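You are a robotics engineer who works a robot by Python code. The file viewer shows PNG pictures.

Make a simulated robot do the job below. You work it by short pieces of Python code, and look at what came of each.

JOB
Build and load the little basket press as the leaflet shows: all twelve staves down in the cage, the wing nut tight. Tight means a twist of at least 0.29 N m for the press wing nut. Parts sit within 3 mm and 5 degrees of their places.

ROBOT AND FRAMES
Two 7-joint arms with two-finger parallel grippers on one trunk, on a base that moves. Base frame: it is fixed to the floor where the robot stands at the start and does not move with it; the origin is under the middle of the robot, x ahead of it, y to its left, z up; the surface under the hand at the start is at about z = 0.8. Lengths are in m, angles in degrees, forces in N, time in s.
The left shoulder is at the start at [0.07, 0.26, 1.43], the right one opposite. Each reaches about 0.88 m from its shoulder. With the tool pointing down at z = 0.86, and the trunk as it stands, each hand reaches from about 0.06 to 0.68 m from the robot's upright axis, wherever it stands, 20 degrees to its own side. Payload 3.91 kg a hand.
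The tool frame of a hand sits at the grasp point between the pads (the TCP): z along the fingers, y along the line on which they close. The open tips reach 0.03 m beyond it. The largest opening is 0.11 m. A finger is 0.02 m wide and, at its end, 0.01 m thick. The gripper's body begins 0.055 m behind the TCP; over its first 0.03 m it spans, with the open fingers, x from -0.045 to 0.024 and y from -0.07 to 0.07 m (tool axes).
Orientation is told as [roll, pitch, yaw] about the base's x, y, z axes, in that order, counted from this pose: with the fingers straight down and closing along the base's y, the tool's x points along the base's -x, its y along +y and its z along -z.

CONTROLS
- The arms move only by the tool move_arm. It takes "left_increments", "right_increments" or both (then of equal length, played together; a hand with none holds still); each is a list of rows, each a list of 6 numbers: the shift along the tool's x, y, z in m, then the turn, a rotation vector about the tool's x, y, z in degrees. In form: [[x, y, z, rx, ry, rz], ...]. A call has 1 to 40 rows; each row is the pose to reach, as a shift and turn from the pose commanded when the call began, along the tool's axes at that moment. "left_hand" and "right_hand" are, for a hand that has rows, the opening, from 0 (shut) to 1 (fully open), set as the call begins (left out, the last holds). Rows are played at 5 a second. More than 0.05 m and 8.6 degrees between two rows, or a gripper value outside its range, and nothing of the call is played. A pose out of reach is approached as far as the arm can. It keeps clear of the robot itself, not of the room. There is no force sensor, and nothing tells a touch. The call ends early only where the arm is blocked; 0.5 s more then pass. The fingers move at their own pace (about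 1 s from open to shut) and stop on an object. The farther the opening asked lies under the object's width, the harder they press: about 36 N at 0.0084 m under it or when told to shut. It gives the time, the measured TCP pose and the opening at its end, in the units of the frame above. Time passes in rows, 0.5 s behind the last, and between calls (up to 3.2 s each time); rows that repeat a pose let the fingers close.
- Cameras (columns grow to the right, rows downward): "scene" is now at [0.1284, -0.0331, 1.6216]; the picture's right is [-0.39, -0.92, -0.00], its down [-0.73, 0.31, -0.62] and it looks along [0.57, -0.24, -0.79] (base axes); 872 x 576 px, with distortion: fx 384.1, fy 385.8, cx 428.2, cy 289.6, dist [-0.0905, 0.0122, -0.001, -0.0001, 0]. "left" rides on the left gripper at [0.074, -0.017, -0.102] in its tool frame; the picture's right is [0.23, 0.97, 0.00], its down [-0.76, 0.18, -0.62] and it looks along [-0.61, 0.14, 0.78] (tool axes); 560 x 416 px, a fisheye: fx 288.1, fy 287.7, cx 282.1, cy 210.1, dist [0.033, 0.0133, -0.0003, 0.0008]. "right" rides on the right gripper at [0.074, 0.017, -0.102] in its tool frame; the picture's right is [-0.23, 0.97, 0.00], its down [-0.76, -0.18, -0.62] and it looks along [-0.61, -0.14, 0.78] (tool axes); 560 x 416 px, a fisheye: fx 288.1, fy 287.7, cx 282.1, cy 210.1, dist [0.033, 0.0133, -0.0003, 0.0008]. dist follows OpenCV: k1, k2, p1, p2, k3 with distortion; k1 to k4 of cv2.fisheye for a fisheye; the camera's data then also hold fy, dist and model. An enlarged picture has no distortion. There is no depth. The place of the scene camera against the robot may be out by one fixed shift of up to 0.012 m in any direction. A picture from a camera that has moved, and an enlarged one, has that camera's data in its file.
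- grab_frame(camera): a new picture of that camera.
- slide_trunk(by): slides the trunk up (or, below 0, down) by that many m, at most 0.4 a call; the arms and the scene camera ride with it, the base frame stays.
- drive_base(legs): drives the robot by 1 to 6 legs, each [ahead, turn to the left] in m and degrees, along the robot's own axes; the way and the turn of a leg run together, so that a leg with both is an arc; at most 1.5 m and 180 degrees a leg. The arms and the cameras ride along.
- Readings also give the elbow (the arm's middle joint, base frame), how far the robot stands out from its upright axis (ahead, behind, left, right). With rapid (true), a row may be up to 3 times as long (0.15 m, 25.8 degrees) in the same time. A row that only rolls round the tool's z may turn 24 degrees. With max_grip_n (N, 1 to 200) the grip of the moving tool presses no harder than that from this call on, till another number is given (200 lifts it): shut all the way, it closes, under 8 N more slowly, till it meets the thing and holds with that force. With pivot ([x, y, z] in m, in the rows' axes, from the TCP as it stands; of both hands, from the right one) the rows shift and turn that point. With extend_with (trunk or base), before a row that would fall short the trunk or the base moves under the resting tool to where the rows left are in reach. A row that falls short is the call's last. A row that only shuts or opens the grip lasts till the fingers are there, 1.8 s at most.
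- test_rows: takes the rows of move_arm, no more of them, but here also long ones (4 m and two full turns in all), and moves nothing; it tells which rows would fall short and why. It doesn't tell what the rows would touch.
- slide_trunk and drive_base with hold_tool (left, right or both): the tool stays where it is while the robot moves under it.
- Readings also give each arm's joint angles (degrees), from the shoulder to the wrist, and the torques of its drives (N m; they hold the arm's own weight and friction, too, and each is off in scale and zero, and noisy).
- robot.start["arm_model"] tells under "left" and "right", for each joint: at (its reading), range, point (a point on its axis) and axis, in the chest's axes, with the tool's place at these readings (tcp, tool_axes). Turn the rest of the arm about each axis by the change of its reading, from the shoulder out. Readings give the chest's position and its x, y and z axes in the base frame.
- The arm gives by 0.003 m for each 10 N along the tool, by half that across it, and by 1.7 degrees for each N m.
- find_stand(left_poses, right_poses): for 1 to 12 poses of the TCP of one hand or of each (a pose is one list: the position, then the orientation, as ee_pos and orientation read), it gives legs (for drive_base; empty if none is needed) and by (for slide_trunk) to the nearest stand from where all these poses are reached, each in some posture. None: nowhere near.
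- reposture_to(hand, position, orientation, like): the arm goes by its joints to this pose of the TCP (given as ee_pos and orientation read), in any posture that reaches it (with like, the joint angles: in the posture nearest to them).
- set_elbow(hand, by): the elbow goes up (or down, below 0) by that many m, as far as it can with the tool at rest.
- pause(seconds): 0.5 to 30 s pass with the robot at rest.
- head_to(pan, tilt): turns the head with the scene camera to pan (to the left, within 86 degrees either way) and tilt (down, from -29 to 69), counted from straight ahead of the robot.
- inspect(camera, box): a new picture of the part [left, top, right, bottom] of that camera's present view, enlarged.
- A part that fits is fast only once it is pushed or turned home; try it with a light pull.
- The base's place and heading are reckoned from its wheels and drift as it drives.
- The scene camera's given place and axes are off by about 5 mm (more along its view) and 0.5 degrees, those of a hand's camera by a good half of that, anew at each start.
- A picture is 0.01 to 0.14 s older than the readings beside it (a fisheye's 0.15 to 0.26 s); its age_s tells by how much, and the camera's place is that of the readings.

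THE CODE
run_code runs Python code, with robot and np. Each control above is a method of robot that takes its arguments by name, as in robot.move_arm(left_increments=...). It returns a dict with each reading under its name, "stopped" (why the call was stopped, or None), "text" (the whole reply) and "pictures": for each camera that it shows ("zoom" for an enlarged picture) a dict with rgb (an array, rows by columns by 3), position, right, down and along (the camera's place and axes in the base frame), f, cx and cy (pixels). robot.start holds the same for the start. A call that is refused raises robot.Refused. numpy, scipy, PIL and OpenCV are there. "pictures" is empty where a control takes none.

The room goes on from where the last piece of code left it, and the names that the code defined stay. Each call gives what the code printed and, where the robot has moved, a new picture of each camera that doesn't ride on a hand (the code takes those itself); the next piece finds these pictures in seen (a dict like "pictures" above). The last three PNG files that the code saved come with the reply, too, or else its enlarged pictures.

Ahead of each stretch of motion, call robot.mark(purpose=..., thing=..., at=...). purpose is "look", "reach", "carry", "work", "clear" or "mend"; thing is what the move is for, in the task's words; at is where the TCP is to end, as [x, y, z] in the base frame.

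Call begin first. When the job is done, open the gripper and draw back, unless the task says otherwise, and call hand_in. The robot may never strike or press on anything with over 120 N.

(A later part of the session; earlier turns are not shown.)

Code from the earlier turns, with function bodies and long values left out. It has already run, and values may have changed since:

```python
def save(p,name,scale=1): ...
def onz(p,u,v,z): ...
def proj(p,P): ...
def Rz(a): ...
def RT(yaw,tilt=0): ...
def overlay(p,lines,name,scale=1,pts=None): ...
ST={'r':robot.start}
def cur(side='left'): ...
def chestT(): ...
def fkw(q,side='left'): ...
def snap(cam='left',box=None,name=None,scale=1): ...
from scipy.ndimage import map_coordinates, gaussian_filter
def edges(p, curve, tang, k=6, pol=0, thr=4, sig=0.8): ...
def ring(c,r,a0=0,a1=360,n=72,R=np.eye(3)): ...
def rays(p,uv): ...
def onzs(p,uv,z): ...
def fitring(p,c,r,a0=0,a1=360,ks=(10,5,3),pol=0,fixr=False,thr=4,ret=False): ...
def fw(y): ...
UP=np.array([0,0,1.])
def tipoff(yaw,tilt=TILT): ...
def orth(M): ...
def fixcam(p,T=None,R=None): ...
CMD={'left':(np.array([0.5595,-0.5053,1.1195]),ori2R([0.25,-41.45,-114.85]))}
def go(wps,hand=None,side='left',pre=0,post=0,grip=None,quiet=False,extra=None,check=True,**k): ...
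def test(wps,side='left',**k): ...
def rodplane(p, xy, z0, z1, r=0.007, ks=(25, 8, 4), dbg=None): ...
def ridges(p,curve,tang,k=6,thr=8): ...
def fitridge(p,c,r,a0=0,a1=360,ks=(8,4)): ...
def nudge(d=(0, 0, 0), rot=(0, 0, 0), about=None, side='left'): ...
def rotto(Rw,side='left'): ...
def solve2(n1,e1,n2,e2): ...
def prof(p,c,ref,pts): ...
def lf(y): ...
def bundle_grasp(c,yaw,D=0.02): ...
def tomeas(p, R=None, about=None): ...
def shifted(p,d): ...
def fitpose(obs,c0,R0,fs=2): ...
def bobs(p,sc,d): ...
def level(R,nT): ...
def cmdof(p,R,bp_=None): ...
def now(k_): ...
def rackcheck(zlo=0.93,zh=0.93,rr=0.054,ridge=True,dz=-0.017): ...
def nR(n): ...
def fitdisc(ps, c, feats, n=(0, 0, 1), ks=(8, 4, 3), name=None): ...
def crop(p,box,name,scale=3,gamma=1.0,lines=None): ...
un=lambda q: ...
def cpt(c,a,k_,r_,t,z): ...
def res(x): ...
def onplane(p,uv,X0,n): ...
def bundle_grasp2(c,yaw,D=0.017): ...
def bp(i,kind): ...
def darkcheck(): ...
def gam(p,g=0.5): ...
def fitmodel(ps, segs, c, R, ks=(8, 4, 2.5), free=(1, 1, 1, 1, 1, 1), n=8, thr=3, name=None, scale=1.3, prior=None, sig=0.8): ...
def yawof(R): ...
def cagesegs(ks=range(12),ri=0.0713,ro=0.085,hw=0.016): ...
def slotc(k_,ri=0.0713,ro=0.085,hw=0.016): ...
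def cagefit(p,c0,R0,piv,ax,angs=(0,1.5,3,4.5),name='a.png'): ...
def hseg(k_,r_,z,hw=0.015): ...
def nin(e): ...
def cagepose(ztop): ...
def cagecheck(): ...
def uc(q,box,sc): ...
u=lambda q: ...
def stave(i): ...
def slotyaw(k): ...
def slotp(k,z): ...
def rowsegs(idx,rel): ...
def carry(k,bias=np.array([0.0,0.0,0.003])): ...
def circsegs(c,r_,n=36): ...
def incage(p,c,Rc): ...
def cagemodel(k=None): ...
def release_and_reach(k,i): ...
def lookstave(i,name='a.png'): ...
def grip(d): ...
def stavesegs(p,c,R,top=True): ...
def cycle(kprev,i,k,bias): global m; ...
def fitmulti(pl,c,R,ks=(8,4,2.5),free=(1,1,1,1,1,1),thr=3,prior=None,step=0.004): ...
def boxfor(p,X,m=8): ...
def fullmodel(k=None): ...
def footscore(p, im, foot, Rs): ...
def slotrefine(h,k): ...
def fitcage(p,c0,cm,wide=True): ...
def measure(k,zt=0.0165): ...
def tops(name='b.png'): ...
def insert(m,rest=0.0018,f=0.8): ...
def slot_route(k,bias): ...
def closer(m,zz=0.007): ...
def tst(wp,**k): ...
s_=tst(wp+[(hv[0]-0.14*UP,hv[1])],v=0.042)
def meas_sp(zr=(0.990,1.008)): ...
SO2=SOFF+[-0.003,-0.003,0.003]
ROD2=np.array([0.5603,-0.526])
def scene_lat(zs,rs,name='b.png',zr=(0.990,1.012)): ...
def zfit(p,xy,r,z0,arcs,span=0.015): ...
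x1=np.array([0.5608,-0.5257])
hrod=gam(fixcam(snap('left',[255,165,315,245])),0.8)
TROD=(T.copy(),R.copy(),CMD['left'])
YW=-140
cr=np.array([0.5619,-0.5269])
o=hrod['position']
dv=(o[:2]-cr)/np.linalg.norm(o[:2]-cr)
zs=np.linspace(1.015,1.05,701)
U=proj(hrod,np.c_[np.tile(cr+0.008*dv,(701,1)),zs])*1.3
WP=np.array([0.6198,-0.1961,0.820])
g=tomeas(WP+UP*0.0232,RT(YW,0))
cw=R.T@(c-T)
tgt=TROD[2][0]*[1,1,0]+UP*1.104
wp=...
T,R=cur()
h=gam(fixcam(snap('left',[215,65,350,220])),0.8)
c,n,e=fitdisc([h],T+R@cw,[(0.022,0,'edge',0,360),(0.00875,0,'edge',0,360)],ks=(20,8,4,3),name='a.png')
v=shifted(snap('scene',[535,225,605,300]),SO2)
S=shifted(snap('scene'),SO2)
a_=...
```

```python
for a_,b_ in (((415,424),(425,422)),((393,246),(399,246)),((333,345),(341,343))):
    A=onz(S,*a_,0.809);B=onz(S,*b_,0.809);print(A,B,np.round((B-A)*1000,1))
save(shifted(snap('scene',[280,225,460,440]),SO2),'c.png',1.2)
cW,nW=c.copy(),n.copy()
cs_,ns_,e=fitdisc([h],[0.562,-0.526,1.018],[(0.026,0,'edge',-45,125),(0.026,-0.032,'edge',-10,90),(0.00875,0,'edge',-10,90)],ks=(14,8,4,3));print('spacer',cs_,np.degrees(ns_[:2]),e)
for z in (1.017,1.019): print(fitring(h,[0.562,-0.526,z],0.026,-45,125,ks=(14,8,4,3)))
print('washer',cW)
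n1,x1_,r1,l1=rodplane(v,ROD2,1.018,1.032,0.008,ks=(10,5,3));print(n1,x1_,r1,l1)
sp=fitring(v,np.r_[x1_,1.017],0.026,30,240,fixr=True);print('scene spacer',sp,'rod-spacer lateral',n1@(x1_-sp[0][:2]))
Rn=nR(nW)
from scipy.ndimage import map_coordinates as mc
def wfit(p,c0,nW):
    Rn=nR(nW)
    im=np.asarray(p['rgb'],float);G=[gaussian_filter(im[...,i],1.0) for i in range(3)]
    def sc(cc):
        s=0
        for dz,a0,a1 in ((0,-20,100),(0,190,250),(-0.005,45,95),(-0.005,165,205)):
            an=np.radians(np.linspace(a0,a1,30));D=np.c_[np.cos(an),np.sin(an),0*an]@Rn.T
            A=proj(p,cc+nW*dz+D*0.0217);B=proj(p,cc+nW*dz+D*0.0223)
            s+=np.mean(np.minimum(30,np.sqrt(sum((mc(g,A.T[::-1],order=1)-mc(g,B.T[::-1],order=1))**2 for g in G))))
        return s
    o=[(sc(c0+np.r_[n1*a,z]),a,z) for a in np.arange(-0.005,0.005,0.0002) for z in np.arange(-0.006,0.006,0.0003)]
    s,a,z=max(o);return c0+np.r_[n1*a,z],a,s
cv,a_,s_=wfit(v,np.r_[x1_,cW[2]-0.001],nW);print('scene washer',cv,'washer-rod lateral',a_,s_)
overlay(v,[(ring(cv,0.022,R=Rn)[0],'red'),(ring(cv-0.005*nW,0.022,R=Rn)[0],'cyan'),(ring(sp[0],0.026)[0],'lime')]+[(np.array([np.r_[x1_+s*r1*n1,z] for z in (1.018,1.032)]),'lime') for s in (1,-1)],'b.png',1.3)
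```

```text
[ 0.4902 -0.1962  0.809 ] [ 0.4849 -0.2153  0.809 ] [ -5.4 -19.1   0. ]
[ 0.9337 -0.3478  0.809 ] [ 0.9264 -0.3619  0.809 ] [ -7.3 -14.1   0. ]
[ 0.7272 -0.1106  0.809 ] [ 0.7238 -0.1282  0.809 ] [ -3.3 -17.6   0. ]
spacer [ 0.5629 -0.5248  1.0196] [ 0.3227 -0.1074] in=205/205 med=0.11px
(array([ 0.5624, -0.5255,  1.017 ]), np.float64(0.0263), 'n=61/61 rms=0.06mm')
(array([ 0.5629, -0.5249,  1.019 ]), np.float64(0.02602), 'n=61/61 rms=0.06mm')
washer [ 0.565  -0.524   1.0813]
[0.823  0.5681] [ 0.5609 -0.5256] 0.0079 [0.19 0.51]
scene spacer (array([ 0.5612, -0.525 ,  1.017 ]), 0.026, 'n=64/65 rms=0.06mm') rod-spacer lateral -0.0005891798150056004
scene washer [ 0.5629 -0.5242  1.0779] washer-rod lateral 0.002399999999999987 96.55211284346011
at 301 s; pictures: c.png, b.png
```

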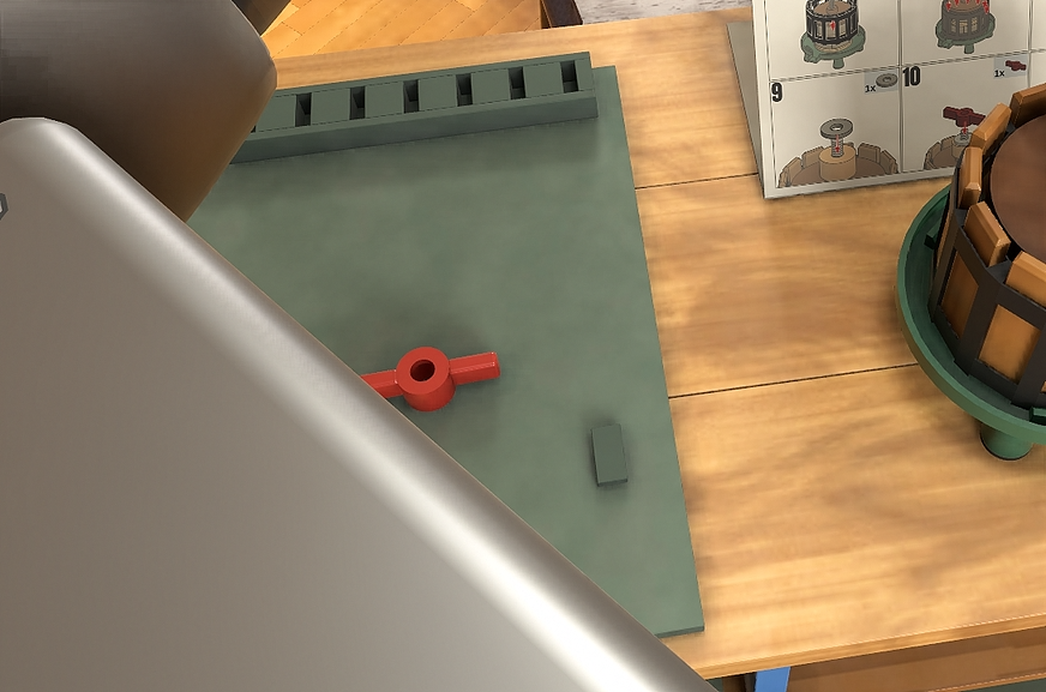

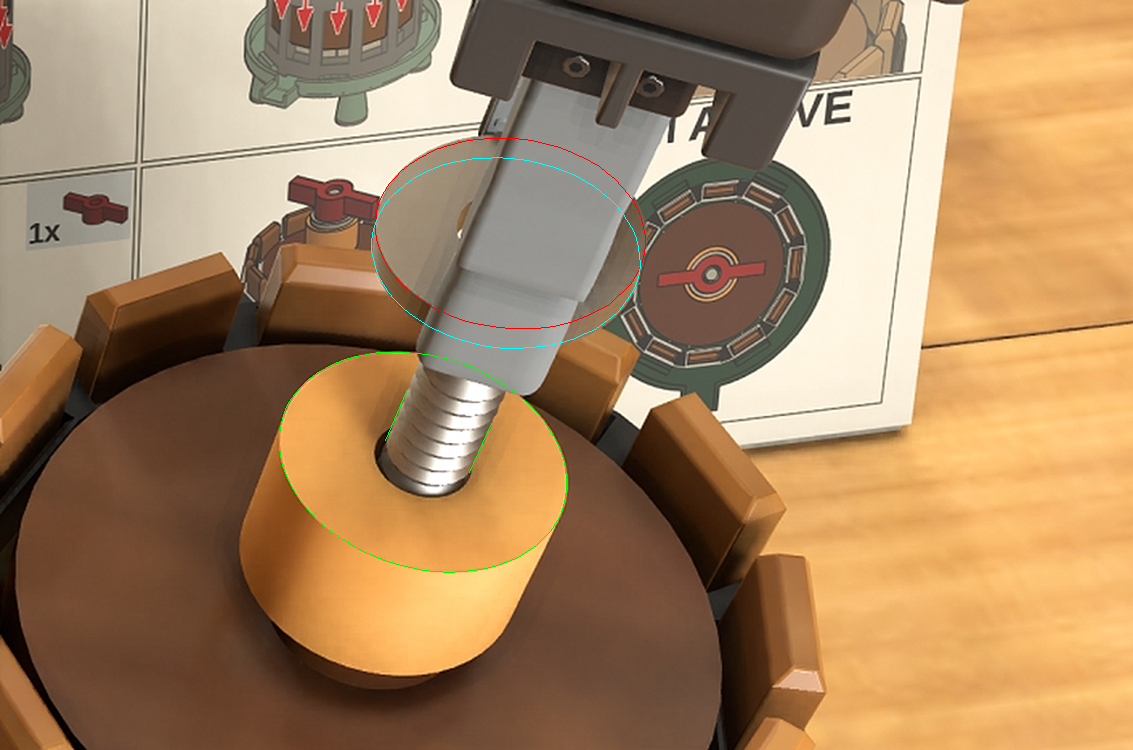

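```python
T,R=cur();cwT=R.T@(cW-T);nT=R.T@nW
a=nudge([-0.0022,-0.0012,0],np.degrees(np.cross(nW,UP)),cwT)
go([(a[0]-0.014*UP,a[1],0.008,0.006),(a[0]-0.023*UP,a[1],0.006)],endv=0.004)
T,R=cur();h=gam(fixcam(snap('left',[215,65,350,220])),0.8)
cW,nW,e=fitdisc([h],T+R@cwT,[(0.022,0,'edge',0,360),(0.00875,0,'edge',0,360)],n=R@nT,ks=(8,4,3));print('washer',cW,np.round(R.T@(cW-T)*1000,2),np.degrees(nW[:2]),e)
cs_,r_,e=fitring(h,[0.5629,-0.5248,1.0193],0.026,-30,110,ks=(14,8,4,3),fixr=True);print('spacer',cs_,e,'washer-spacer',np.round((cW-cs_)*1000,2))
overlay(h,[(ring(cW,0.022)[0],'red'),(ring(cs_,0.026)[0],'lime'),(ring(np.r_[cs_[:2]+[-0.0003,-0.0006],1.048],0.006)[0],'cyan')],'a.png',1.3)
v=shifted(snap('scene',[535,225,605,300]),SO2);sp=fitring(v,[0.5612,-0.525,1.017],0.026,60,210,fixr=True);print(sp)
cv,a_,s_=wfit(v,np.r_[sp[0][:2]-0.0006*n1,cW[2]-0.003],nW);print('scene washer',cv,'washer-rod lateral',a_,s_)
overlay(v,[(ring(cv,0.022,R=nR(nW))[0],'red'),(ring(cv-0.005*nW,0.022,R=nR(nW))[0],'cyan'),(ring(sp[0],0.026)[0],'lime')],'b.png',1.3)
```

```text
t 302.9 stopped None pos [0.5586, -0.5298, 1.0852] ori [-2.4, 7.3, -139.9] w 0.0413 q [100.2, 5.7, -120.7, 68.9, -73.4, 21.0, 79.4] tq [23.24, 1.08, 4.93, -2.68, -0.23, -0.38, 0.33] elb [0.6136, -0.3435, 1.4249] chest z 1.3742
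   meas-cmd mm [ 1.4 -0.4  4.7] deg [ 0.04  0.18 -0.07]
washer [ 0.5621 -0.5258  1.0588] [ 1.87  0.35 26.84] [0.2685 0.7465] in=129/133 med=0.18px
spacer [ 0.5629 -0.5249  1.0193] n=67/68 rms=0.06mm washer-spacer [-0.74 -0.92 39.52]
(array([ 0.5611, -0.5251,  1.017 ]), 0.026, 'n=67/68 rms=0.06mm')
scene washer [ 0.5606 -0.5254  1.0558] washer-rod lateral -8.673617379884035e-18 104.05327349412109
at 303 s; pictures: scene, a.png, b.png
```

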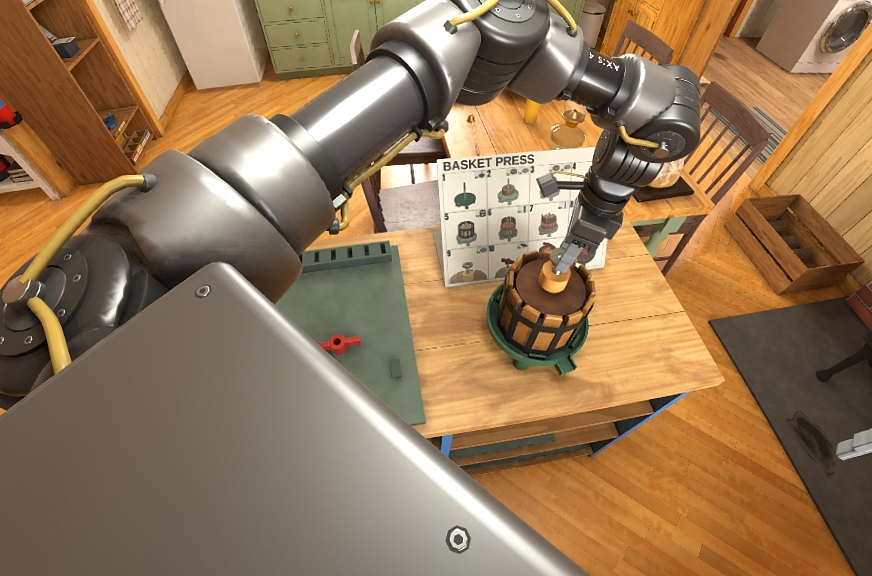

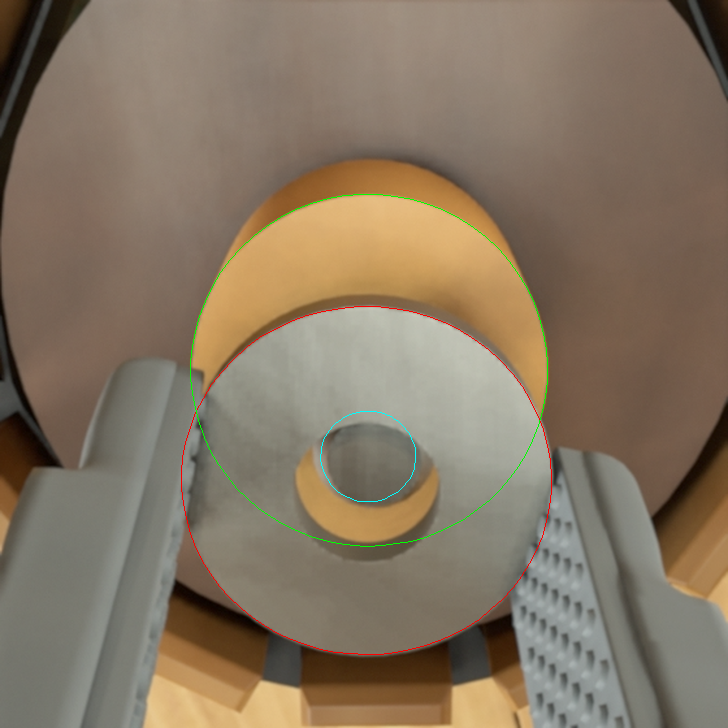

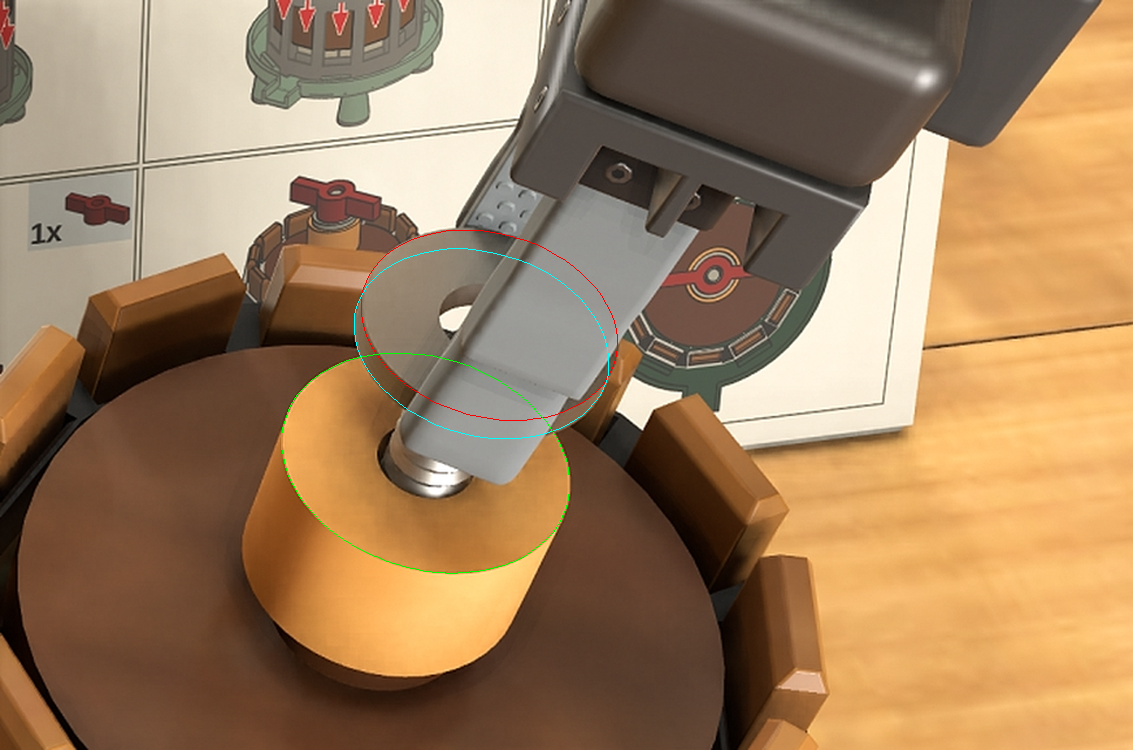

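```python
a=nudge([0.0003,0.0001,0]);go([(a[0]-0.012*UP,a[1],0.004,0.002),(a[0]-0.032*UP,a[1],0.007)],endv=0.003)
T,R=cur();h=gam(fixcam(snap('left',[215,85,350,235])),0.8)
c2,n2,e=fitdisc([h],T+R@cwT,[(0.022,0,'edge',0,360),(0.00875,0,'edge',-30,110)],n=R@nT,ks=(8,4,3),name='a.png');print('washer',c2,np.round(R.T@(c2-T)*1000,2),np.degrees(n2[:2]),e)
vn=shifted(snap('scene',[312,322,372,362]),SO2);save(gam(vn,0.7),'c.png',1.2)
v=shifted(snap('scene',[535,235,605,310]),SO2);save(v,'b.png',1.0)
```

```text
t 304.4 stopped None pos [0.559, -0.5304, 1.054] ori [-2.3, 7.3, -140.0] w 0.0413 q [96.9, 5.2, -121.5, 67.1, -71.6, 19.0, 79.1] tq [20.84, 0.62, 4.88, -2.79, -0.13, -0.29, 0.31] elb [0.6119, -0.3479, 1.4031] chest z 1.3742
   meas-cmd mm [ 1.5 -1.1  5.5] deg [-0.03  0.12 -0.18]
washer [ 0.5627 -0.5264  1.0282] [ 2.08  0.32 26.27] [-0.4011  0.1298] in=125/126 med=0.14px
at 304 s; pictures: scene, a.png, c.png, b.png
```

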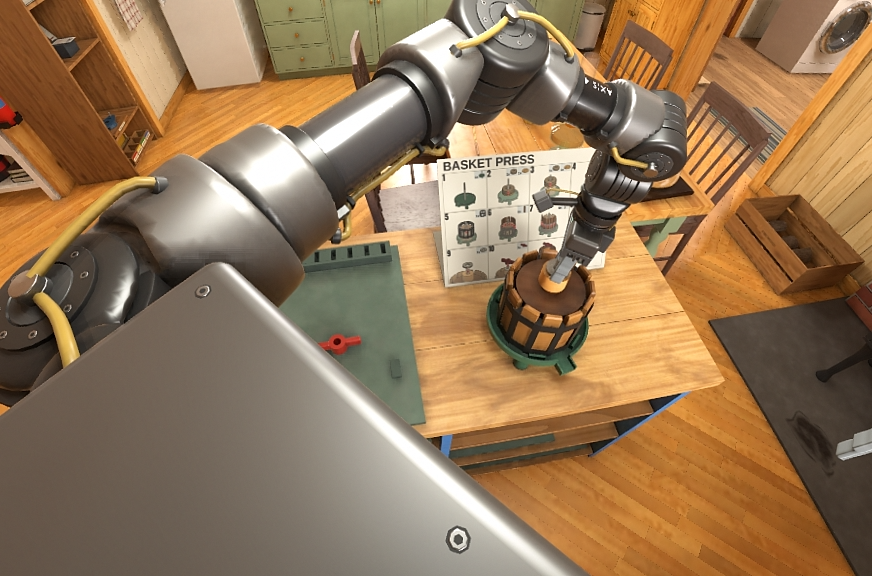

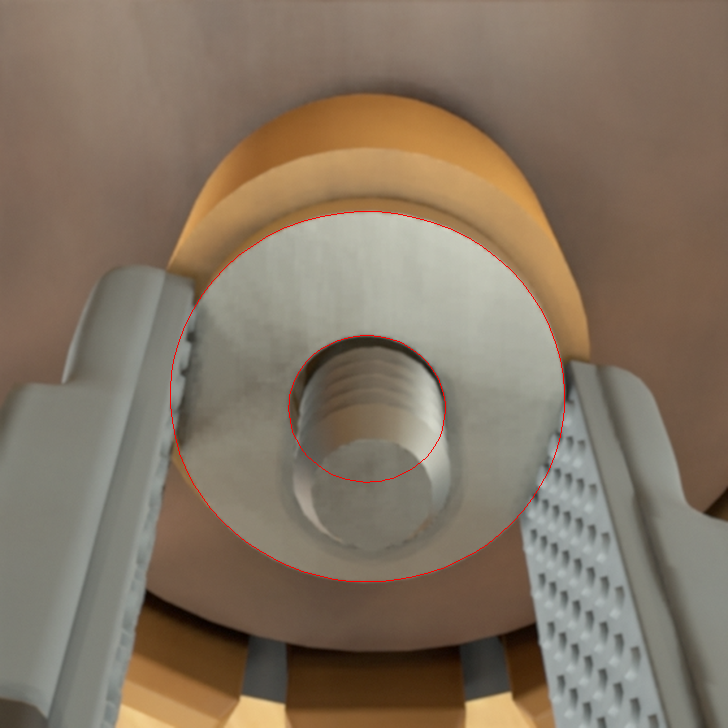

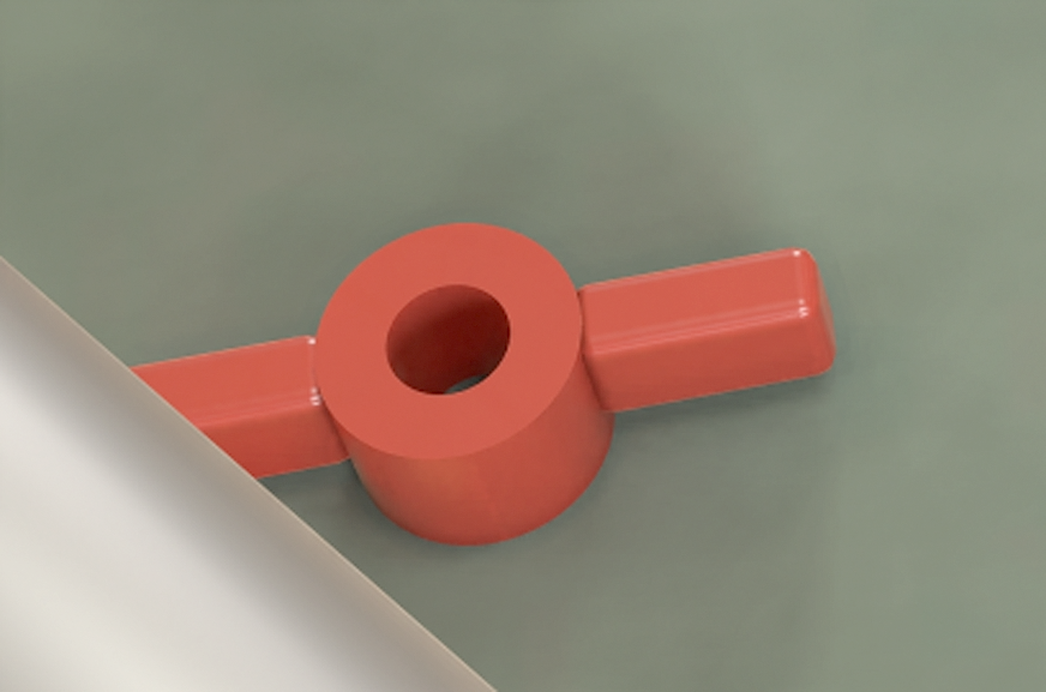

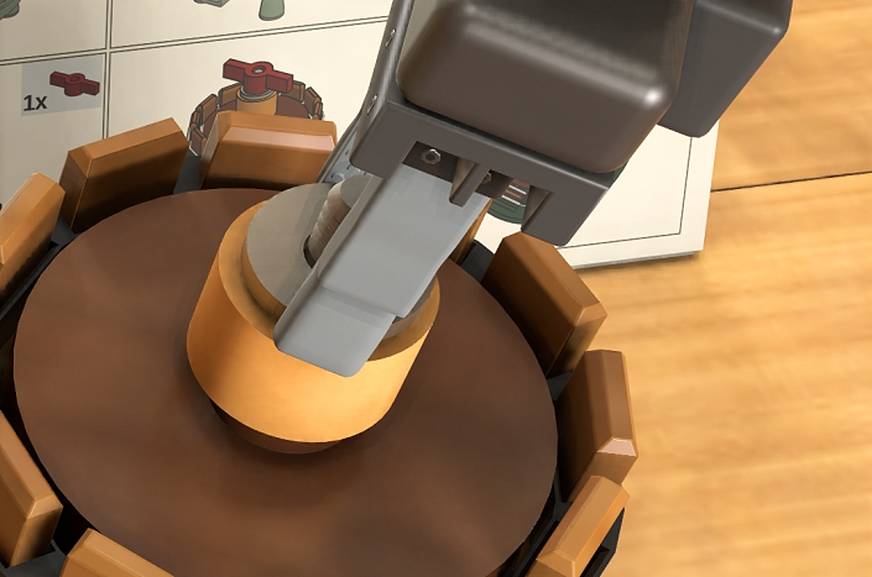

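```python
cn,rn,e=fitring(vn,onz(vn,448/1.2,340/1.2,0.832),0.0175,ks=(20,8,4,3));print(cn,rn,e,fitring(vn,cn,0.008,ks=(8,4,3)))
A=onz(vn,135/1.2,368/1.2,0.831);B=onz(vn,795/1.2,250/1.2,0.831);wy=np.degrees(np.arctan2(*(B-A)[1::-1]));print('wing dir',wy,'tip',np.linalg.norm(onz(vn,820/1.2,283/1.2,0.831)-cn))
go([],hand=0.55,post=1,quiet=True)
T,R=CMD['left'];robot.mark(purpose='clear',thing='washer',at=list(T+0.05*UP))
NP=np.array([0.7255,-0.118,0.831]);YN=wy
assert -125<YN<-95
g=cmdof(NP+UP*0.013,RT(YN,0),np.array([0.001,0.0005,0.003]))
robot.mark(purpose='reach',thing='wing nut',at=list(NP+UP*0.013))
wp=[(T+0.055*UP,R,0.025,0.022),(np.array([0.66,-0.30,1.06]),RT(-125,0),None,0.08),(g[0]+0.10*UP,g[1],None,0.04),(g[0]+0.04*UP,g[1],0.02)]
print(tst(wp+[(g[0],g[1])],v=0.042))
go(wp,v=0.042)
v=shifted(snap('scene',[535,235,605,310]),SO2);print(zfit(v,x1,0.022,1.022,[(55,200)],0.004),zfit(v,x1,0.026,1.017,[(55,200)],0.003));save(v,'b.png',1.2)
snap('left',None,'l.png',1.5);
```

```text
[ 0.7172 -0.1212  0.832 ] 0.01801 n=64/64 rms=0.04mm (array([ 0.7172, -0.1212,  0.832 ]), np.float64(0.00838), 'n=72/72 rms=0.03mm')
wing dir -105.39652050685665 tip 0.05028802092974115
OK
t 309.1 stopped None pos [0.7253, -0.117, 0.8852] ori [-0.2, 0.0, -105.3] w 0.0605 q [71.3, 72.7, -123.9, 115.8, -42.9, -25.0, 85.6] tq [8.49, 6.45, 3.79, 1.98, 0.02, -0.41, 0.28] elb [0.8339, 0.0213, 1.31] chest z 1.3719
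   meas-cmd mm [0.8 1.5 4.2] deg [ 0.15  0.39 -0.25]
(np.float64(1.0224), np.float64(59.3)) (np.float64(1.0174), np.float64(33.4))
at 309 s; pictures: scene, b.png, l.png
```

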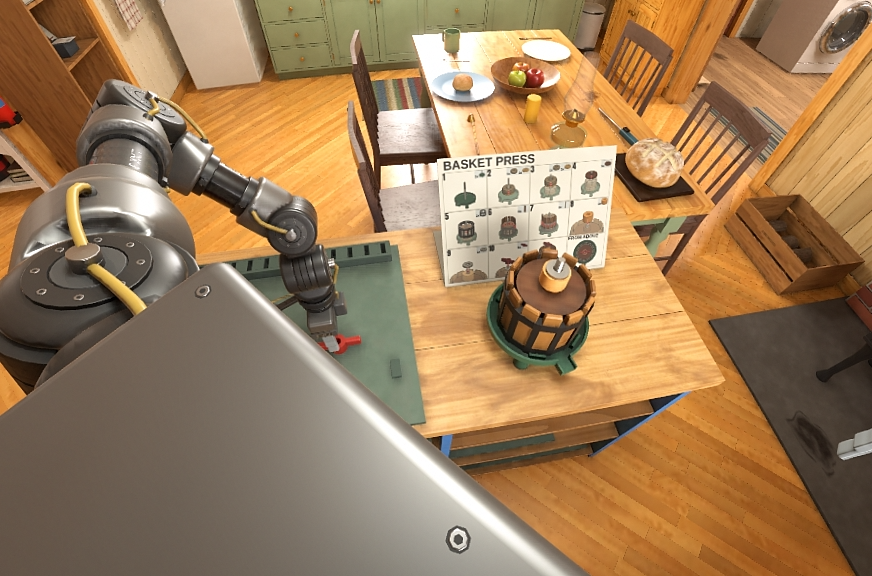

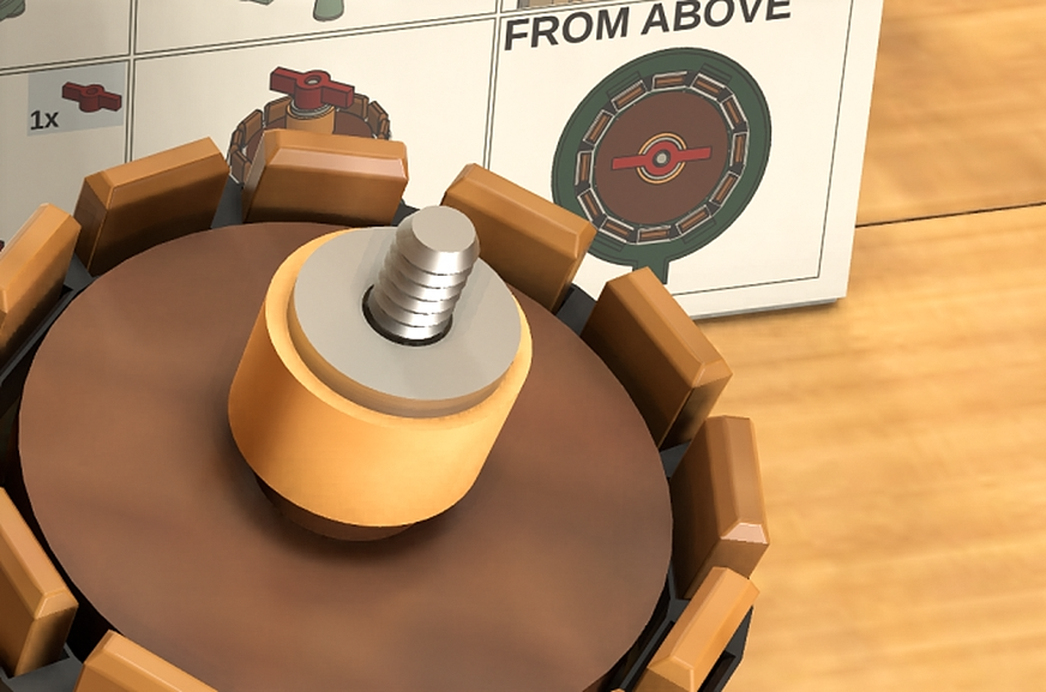

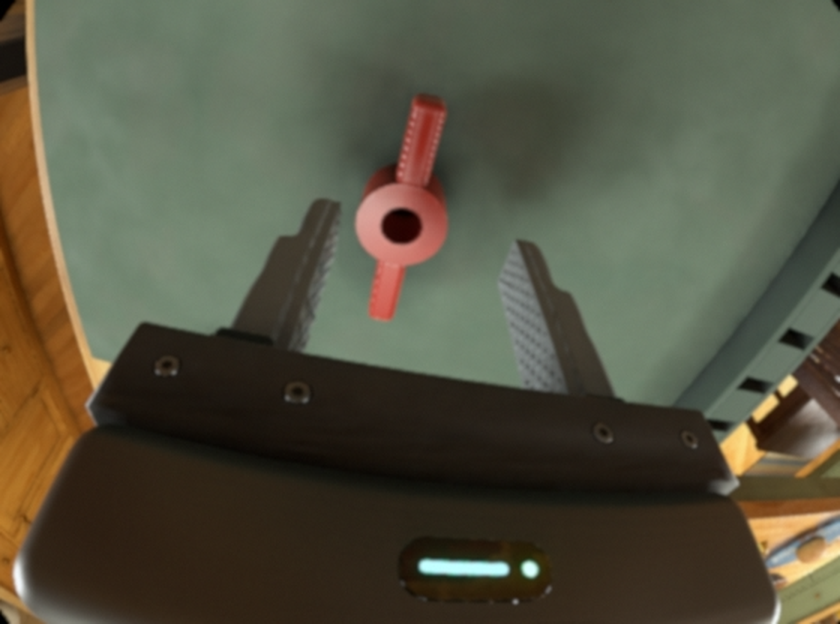

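```python
T,R=cur();h=gam(fixcam(snap('left',[190,55,350,220])),0.8)
c0=onz(h,*proj(h,np.array([[0.7172,-0.119,0.831]]))[0],0.831)
for z in (0.829,0.831,0.833): print(z,fitring(h,[0.7175,-0.119,z],0.018,ks=(25,10,5,3)),fitring(h,[0.7175,-0.119,z],0.0083,ks=(20,10,5,3)))
cN,r_,e=fitring(h,[0.7175,-0.119,0.831],0.018,ks=(25,10,5,3))
def wings(c,yaw,dz=0,L=0.05,w=0.0055):
    Q=Rz(yaw);return [(np.array([(s*0.017,w,dz),(s*L,w,dz),(s*L,-w,dz),(s*0.017,-w,dz)])@Q.T+c,'cyan') for s in (1,-1)]
overlay(h,[(ring(cN,r_)[0],'yellow'),(ring(cN-0.024*UP,r_)[0],'yellow')]+wings(cN,YN,-0.002),'a.png',1.5);print(R.T@(cN-T))
```

```text
0.829 (array([ 0.7163, -0.1213,  0.829 ]), np.float64(0.01872), 'n=67/68 rms=0.07mm') (array([ 0.7164, -0.1213,  0.829 ]), np.float64(0.00854), 'n=72/72 rms=0.02mm')
0.831 (array([ 0.7165, -0.1203,  0.831 ]), np.float64(0.01848), 'n=67/68 rms=0.07mm') (array([ 0.7165, -0.1203,  0.831 ]), np.float64(0.00843), 'n=72/72 rms=0.02mm')
0.833 (array([ 0.7167, -0.1193,  0.833 ]), np.float64(0.01824), 'n=67/68 rms=0.07mm') (array([ 0.7167, -0.1193,  0.833 ]), np.float64(0.00832), 'n=72/72 rms=0.02mm')
[-0.0055 -0.0074  0.0542]
at 309 s; pictures: a.png
```

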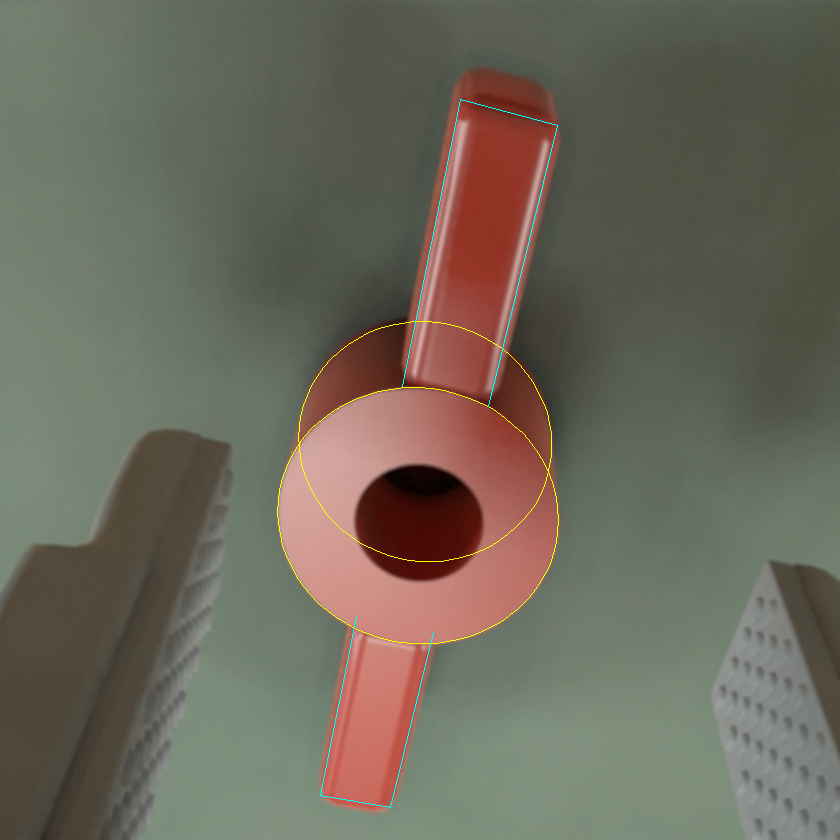

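```python
NP=np.array([0.7168,-0.1188,0.834])
g=tomeas(NP+UP*0.012-R@[0,0.0005,0],RT(YN,0))
go([(g[0]+UP*0.024,g[1],0.014,0.008),(g[0],g[1],0.012)],endv=0.004)
def nutfit(guess=None,name='a.png',box=[215,110,350,245],ks=(20,8,4,3)):
    T,R=cur();h=gam(fixcam(snap('left',box)),0.7)
    c,n,e=fitdisc([h],T+R@(np.array([0,0.0005,0.012]) if guess is None else guess),[(0.018,0,'edge',0,360),(0.00825,0,'edge',0,360)],ks=ks,name=name)
    t=R.T@(c-T);print('nut',c,'in tool',np.round(t*1000,2),'tilt',np.round(np.degrees(n[:2]),2),e);return c,n,t,h
cN,nN,tN,h=nutfit()
```

```text
t 310.3 stopped None pos [0.7166, -0.1189, 0.8448] ori [0.3, 0.1, -105.3] w 0.0605 q [62.7, 68.4, -121.3, 110.7, -36.9, -26.9, 83.6] tq [7.97, 8.01, 2.95, 1.38, 0.0, -0.37, 0.3] elb [0.8257, 0.0034, 1.2841] chest z 1.3733
   meas-cmd mm [1.1 1.3 3. ] deg [ 0.17  0.08 -0.16]
nut [ 0.7173 -0.1195  0.8319] in tool [-0.38  0.77 12.95] tilt [0.26 0.17] in=127/127 med=0.32px
at 310 s; pictures: scene, a.png
```

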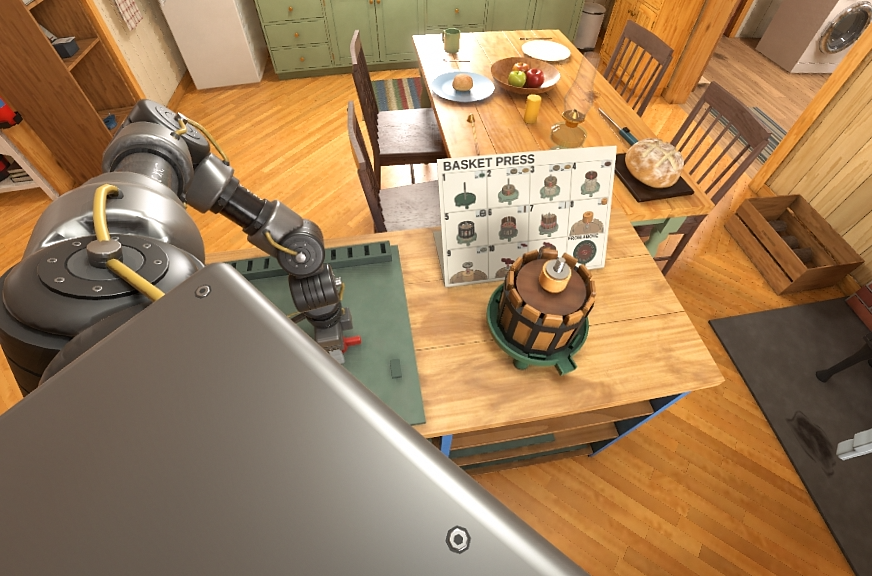

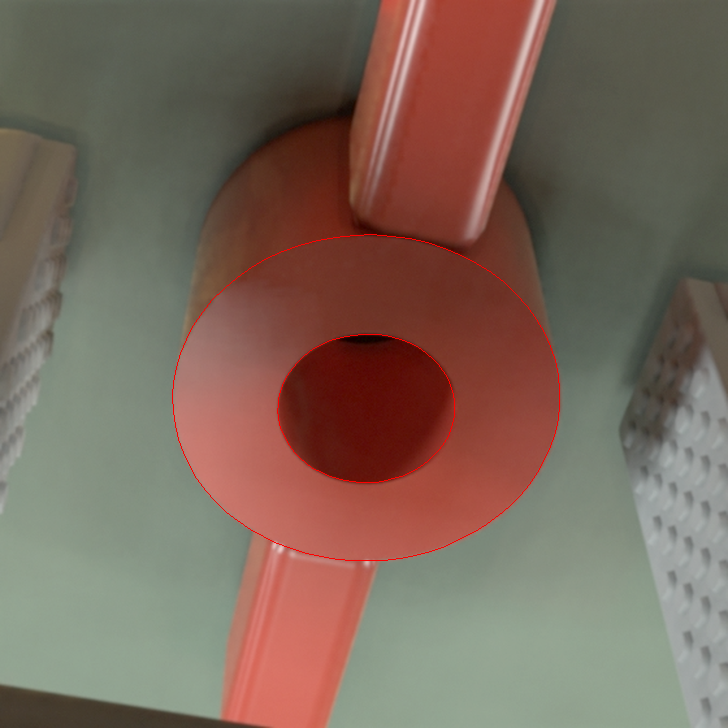

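```python
go([],hand=0,post=1)
print('w',ST['r']['left_width']);assert 0.031<ST['r']['left_width']<0.038
T,R=CMD['left']
robot.mark(purpose='carry',thing='wing nut',at=[0.562,-0.5255,1.083])
tgt=TROD[2][0]*[1,1,0]+UP*1.105;Rt=TROD[2][1]
wp=[(T+0.07*UP,R,0.03,0.04),(np.array([0.63,-0.32,1.085]),RT(-128,0),None,0.08),(tgt+UP*0.006+np.array([0.018,0.06,0]),Rt,None,0.03),(tgt,Rt,0.02)]
print(tst(wp+[(tgt-0.05*UP,Rt)],v=0.042))
go(wp,v=0.042)
cN,nN,tN,h=nutfit(tN,box=[205,55,360,230])
v=shifted(snap('scene',[535,225,605,300]),SO2);save(v,'b.png',1.2)
```

```text
t 311.3 stopped None pos [0.7171, -0.1189, 0.8451] ori [0.3, 0.1, -105.3] w 0.0357 q [62.7, 68.5, -121.3, 110.7, -36.9, -26.9, 83.6] tq [8.5, 8.09, 3.35, 1.87, 0.01, -0.39, 0.35] elb [0.8257, 0.0034, 1.2841] chest z 1.3732
   meas-cmd mm [1.6 1.3 3.3] deg [ 0.17  0.08 -0.16]
w 0.0357
OK
t 315.7 stopped None pos [0.5619, -0.5226, 1.1094] ori [-0.1, 0.0, -139.6] w 0.0357 q [103.2, 13.7, -116.7, 80.6, -68.8, 16.5, 84.5] tq [22.76, 0.67, 6.31, -3.08, 0.11, -0.4, 0.3] elb [0.6597, -0.3116, 1.4471] chest z 1.3749
   meas-cmd mm [0.7 2.6 4.4] deg [0.18 0.27 0.05]
nut [ 0.5619 -0.5234  1.0984] in tool [-0.57  0.63 11.04] tilt [ 0.37 -0.18] in=123/127 med=0.35px
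at 316 s; pictures: scene, a.png, b.png
```

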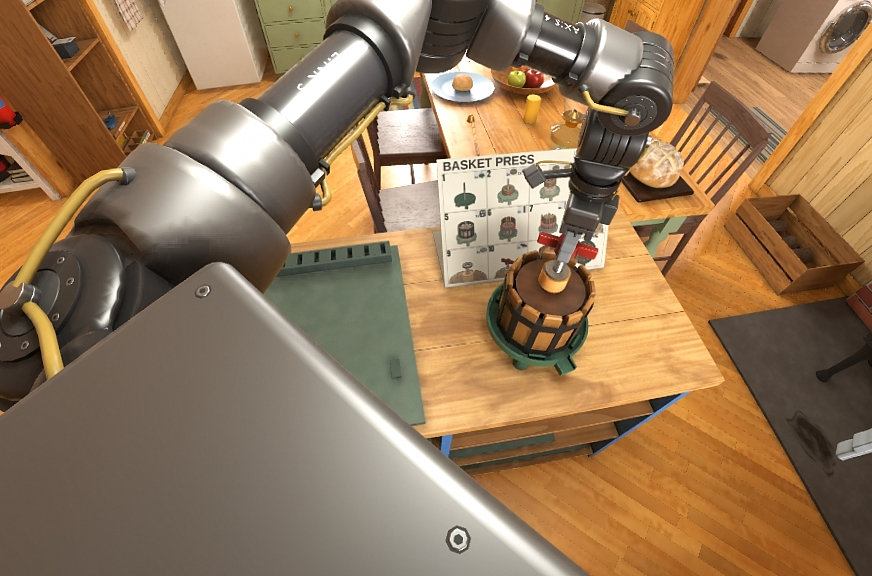

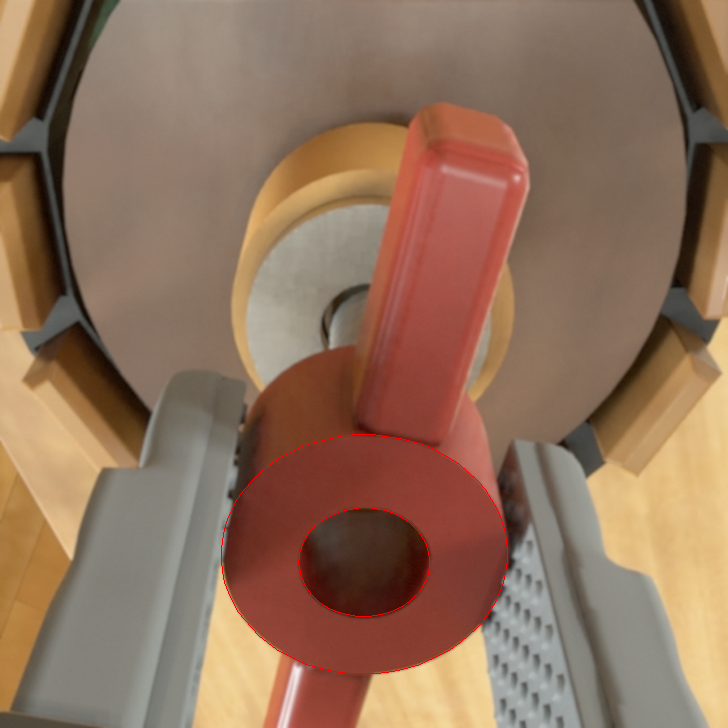

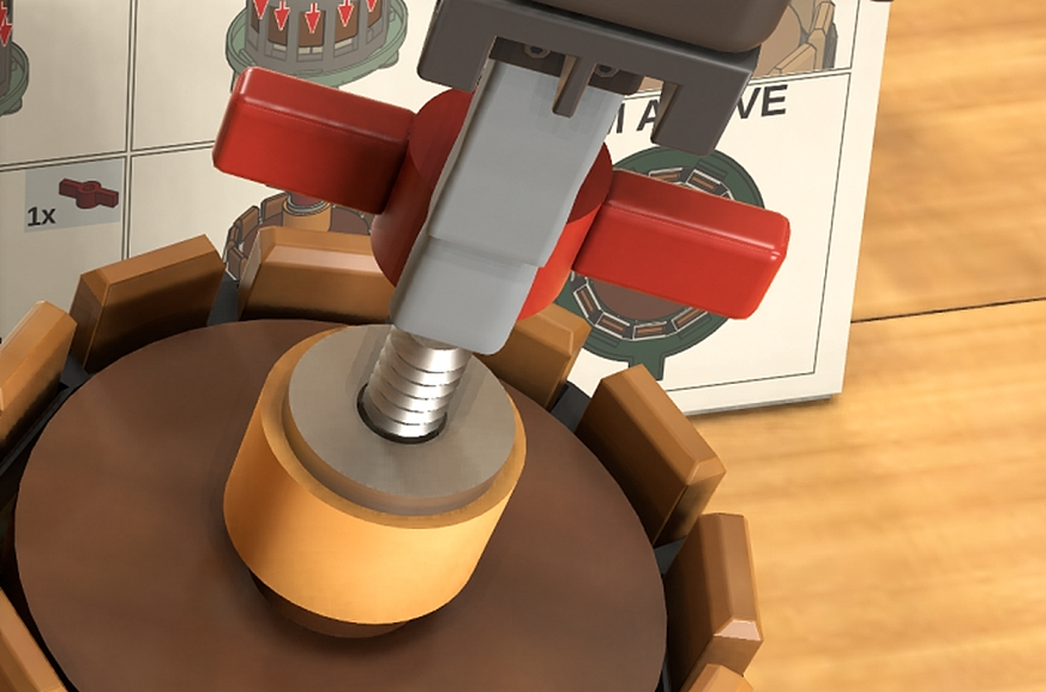

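```python
T,R=cur()
print(fitring(h,cN,0.018,ks=(6,3)),fitring(h,cN,0.00825,ks=(6,3)))
def spacerfit(h,guess=[0.5629,-0.5248,1.0193],yaw=-140,ks=(14,8,4,3)):
    a=yaw+180
    F=[(0.026,0,'edge',a-100,a-30),(0.026,0,'edge',a+0,a+110),(0.026,-0.032,'edge',a+0,a+70),(0.022,0.005,'edge',a+0,a+110)]
    return fitdisc([h],guess,F,ks=ks)+(F,)
cs_,ns_,e,F=spacerfit(h);print('spacer',cs_,np.degrees(ns_[:2]),e)
s2=fitring(h,[0.5629,-0.5248,1.0193],0.026,-60,150,ks=(10,5,3));print(s2)
overlay(h,[(ring(cs_+UP*f[1],f[0],f[3],f[4])[0],'lime') for f in F]+[(ring(cN-0.026*UP,0.018)[0],'yellow'),(ring(cs_+[-0.0003,-0.0006,0.005],0.008)[0],'cyan')],'a.png',1.4)
n1,x1_,r1,l1=rodplane(v,ROD2,1.024,1.036,0.008,ks=(10,5,3));print(n1,x1_,r1,l1)
sp=fitring(v,np.r_[x1_,1.017],0.026,40,230,fixr=True);ws=fitring(v,np.r_[x1_,1.022],0.022,40,230,fixr=True);print('scene spacer',sp,'washer',ws,'rod-spacer lateral',n1@(x1_-sp[0][:2]))
def nutscene(v,c0,span=0.005):
    im=np.asarray(v['rgb'],float);G=[gaussian_filter(im[...,i],1.0) for i in range(3)]
    def sc(cc):
        s=0
        for dz,a0,a1 in ((0,-10,25),(0,225,250),(-0.026,40,85),(-0.026,160,195)):
            an=np.radians(np.linspace(a0,a1,24));D=np.c_[np.cos(an),np.sin(an),0*an]
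            A=proj(v,cc+UP*dz+D*0.0177);B=proj(v,cc+UP*dz+D*0.0183)
            s+=np.mean(np.minimum(40,np.sqrt(sum((mc(g,A.T[::-1],order=1)-mc(g,B.T[::-1],order=1))**2 for g in G))))
        return s
    o=[(sc(c0+np.r_[n1*a,z]),a,z) for a in np.arange(-0.004,0.004,0.0002) for z in np.arange(-span,span,0.0003)]
    s,a,z=max(o);return c0+np.r_[n1*a,z],a,s
cv,a_,s_=nutscene(v,np.r_[x1_,1.095]);print('scene nut',cv,'nut-rod lateral',a_,s_)
overlay(v,[(ring(cv,0.018)[0],'cyan'),(ring(cv-0.026*UP,0.018)[0],'cyan'),(ring(sp[0],0.026)[0],'lime')],'b.png',1.3)
print('hand: nut-rod',np.round((cN-(cs_+[-0.0003,-0.0006,0]))*1000,2))
```

```text
(array([ 0.5619, -0.5234,  1.0984]), np.float64(0.01798), 'n=52/54 rms=0.08mm') (array([ 0.5618, -0.5235,  1.0984]), np.float64(0.00832), 'n=66/68 rms=0.04mm')
spacer [ 0.5632 -0.524   1.0179] [-0.0398 -0.2009] in=207/221 med=0.16px
(array([ 0.5636, -0.5236,  1.0193]), np.float64(0.02579), 'n=47/47 rms=0.07mm')
[0.8229 0.5681] [ 0.5607 -0.5257] 0.00785 [ 0.07 -1.2 ]
scene spacer (array([ 0.5612, -0.5257,  1.017 ]), 0.026, 'n=66/66 rms=0.07mm') washer (array([ 0.5609, -0.526 ,  1.022 ]), 0.022, 'n=67/67 rms=0.03mm') rod-spacer lateral -0.0003314259638231574
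scene nut [ 0.5609 -0.5256  1.0954] nut-rod lateral 0.00020000000000000226 138.02826031531595
hand: nut-rod [-1.04  1.2  80.51]
at 316 s; pictures: a.png, b.png
```

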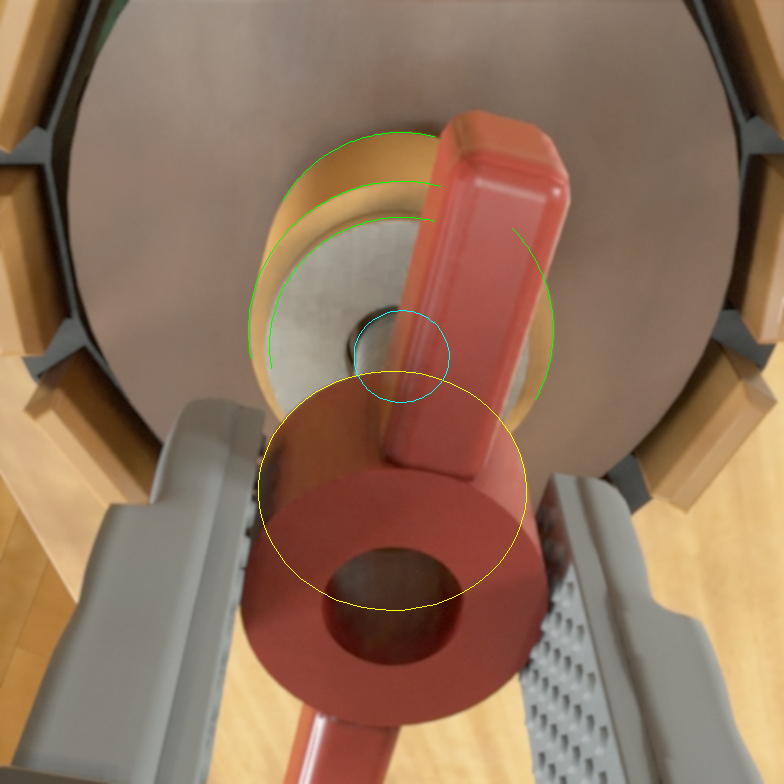

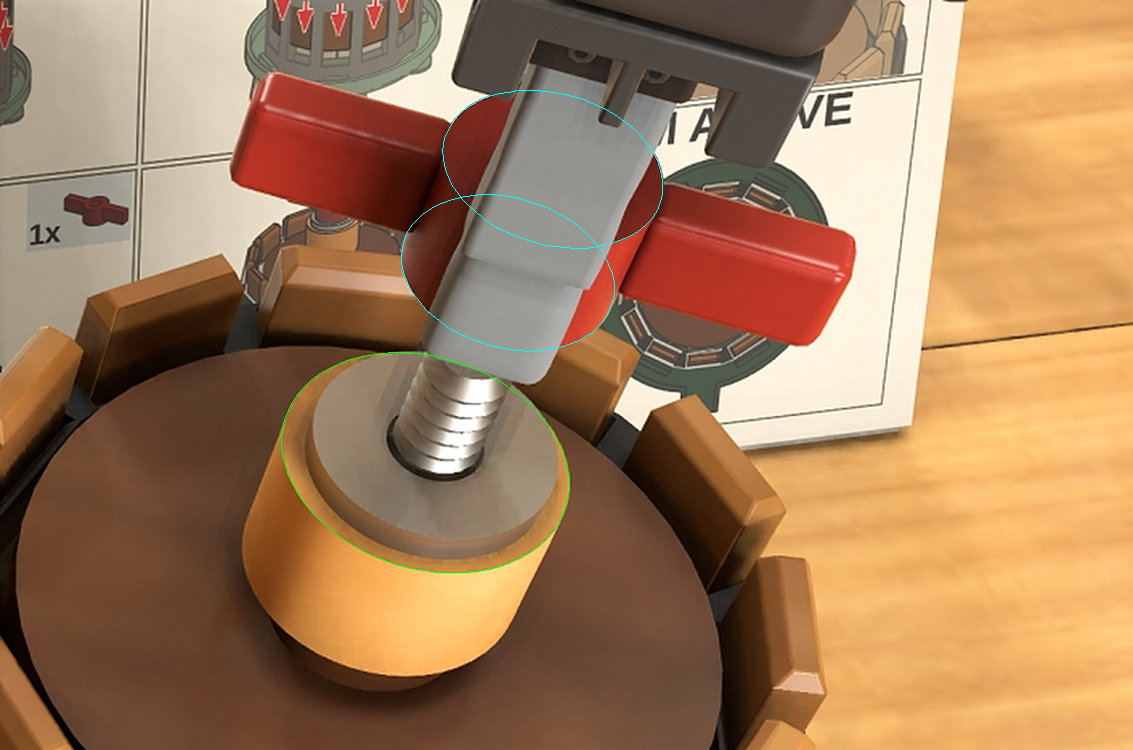

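```python
a=nudge([0.0008,-0.00125,0],np.degrees(np.cross(nN,UP))*0.5,tN)
go([(a[0]-0.010*UP,a[1],0.008,0.006),(a[0]-0.022*UP,a[1],0.007)],endv=0.004)
def state(yaw=-140,zg=None):
    global cN,nN,tN,cs_,h,v
    cN,nN,tN,h=nutfit(tN,box=[205,55,360,230],ks=(10,5,3))
    cs_,ns_,e,F=spacerfit(h,yaw=yaw);print('spacer',cs_,np.degrees(ns_[:2]),e)
    print('hand: nut-rod',np.round((cN-(cs_+[-0.0003,-0.0006,0]))*1000,2))
    overlay(h,[(ring(cs_+UP*f[1],f[0],f[3],f[4])[0],'lime') for f in F]+[(ring(cN,0.018)[0],'yellow')],'a.png',1.3)
    v=shifted(snap('scene',[535,225,605,300]),SO2)
    sp=fitring(v,[0.5612,-0.5257,1.017],0.026,60,210,fixr=True);rod=sp[0][:2]-0.0004*n1
    cv,a_,s_=nutscene(v,np.r_[rod,cN[2]-0.003]);print('scene spacer',sp,'nut',cv,'nut-rod lateral %.2f'%(a_*1000),'top over spacer %.1f'%((cv[2]-1.017)*1000),round(s_))
    overlay(v,[(ring(cv,0.018)[0],'cyan'),(ring(cv-0.026*UP,0.018)[0],'cyan'),(ring(sp[0],0.026)[0],'lime')],'b.png',1.2)
state()
```

```text
t 317.0 stopped None pos [0.5626, -0.5266, 1.0851] ori [-0.2, 0.0, -139.6] w 0.0357 q [100.6, 13.1, -117.4, 78.6, -67.4, 15.1, 83.6] tq [23.1, 0.3, 6.09, -3.27, 0.0, -0.4, 0.24] elb [0.6555, -0.3221, 1.4301] chest z 1.3749
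   meas-cmd mm [ 0.6 -0.2  2.1] deg [0.34 0.51 0.05]
nut [ 0.5626 -0.5273  1.0743] in tool [-0.43  0.59 10.79] tilt [ 0.28 -0.48] in=116/121 med=0.38px
spacer [ 0.5626 -0.5258  1.0168] [ 0.0329 -0.2554] in=202/217 med=0.18px
hand: nut-rod [ 0.31 -0.9  57.52]
scene spacer (array([ 0.5611, -0.5257,  1.017 ]), 0.026, 'n=68/69 rms=0.07mm') nut [ 0.5604 -0.5262  1.0747] nut-rod lateral -0.40 top over spacer 57.7 120
at 317 s; pictures: scene, a.png, b.png
```

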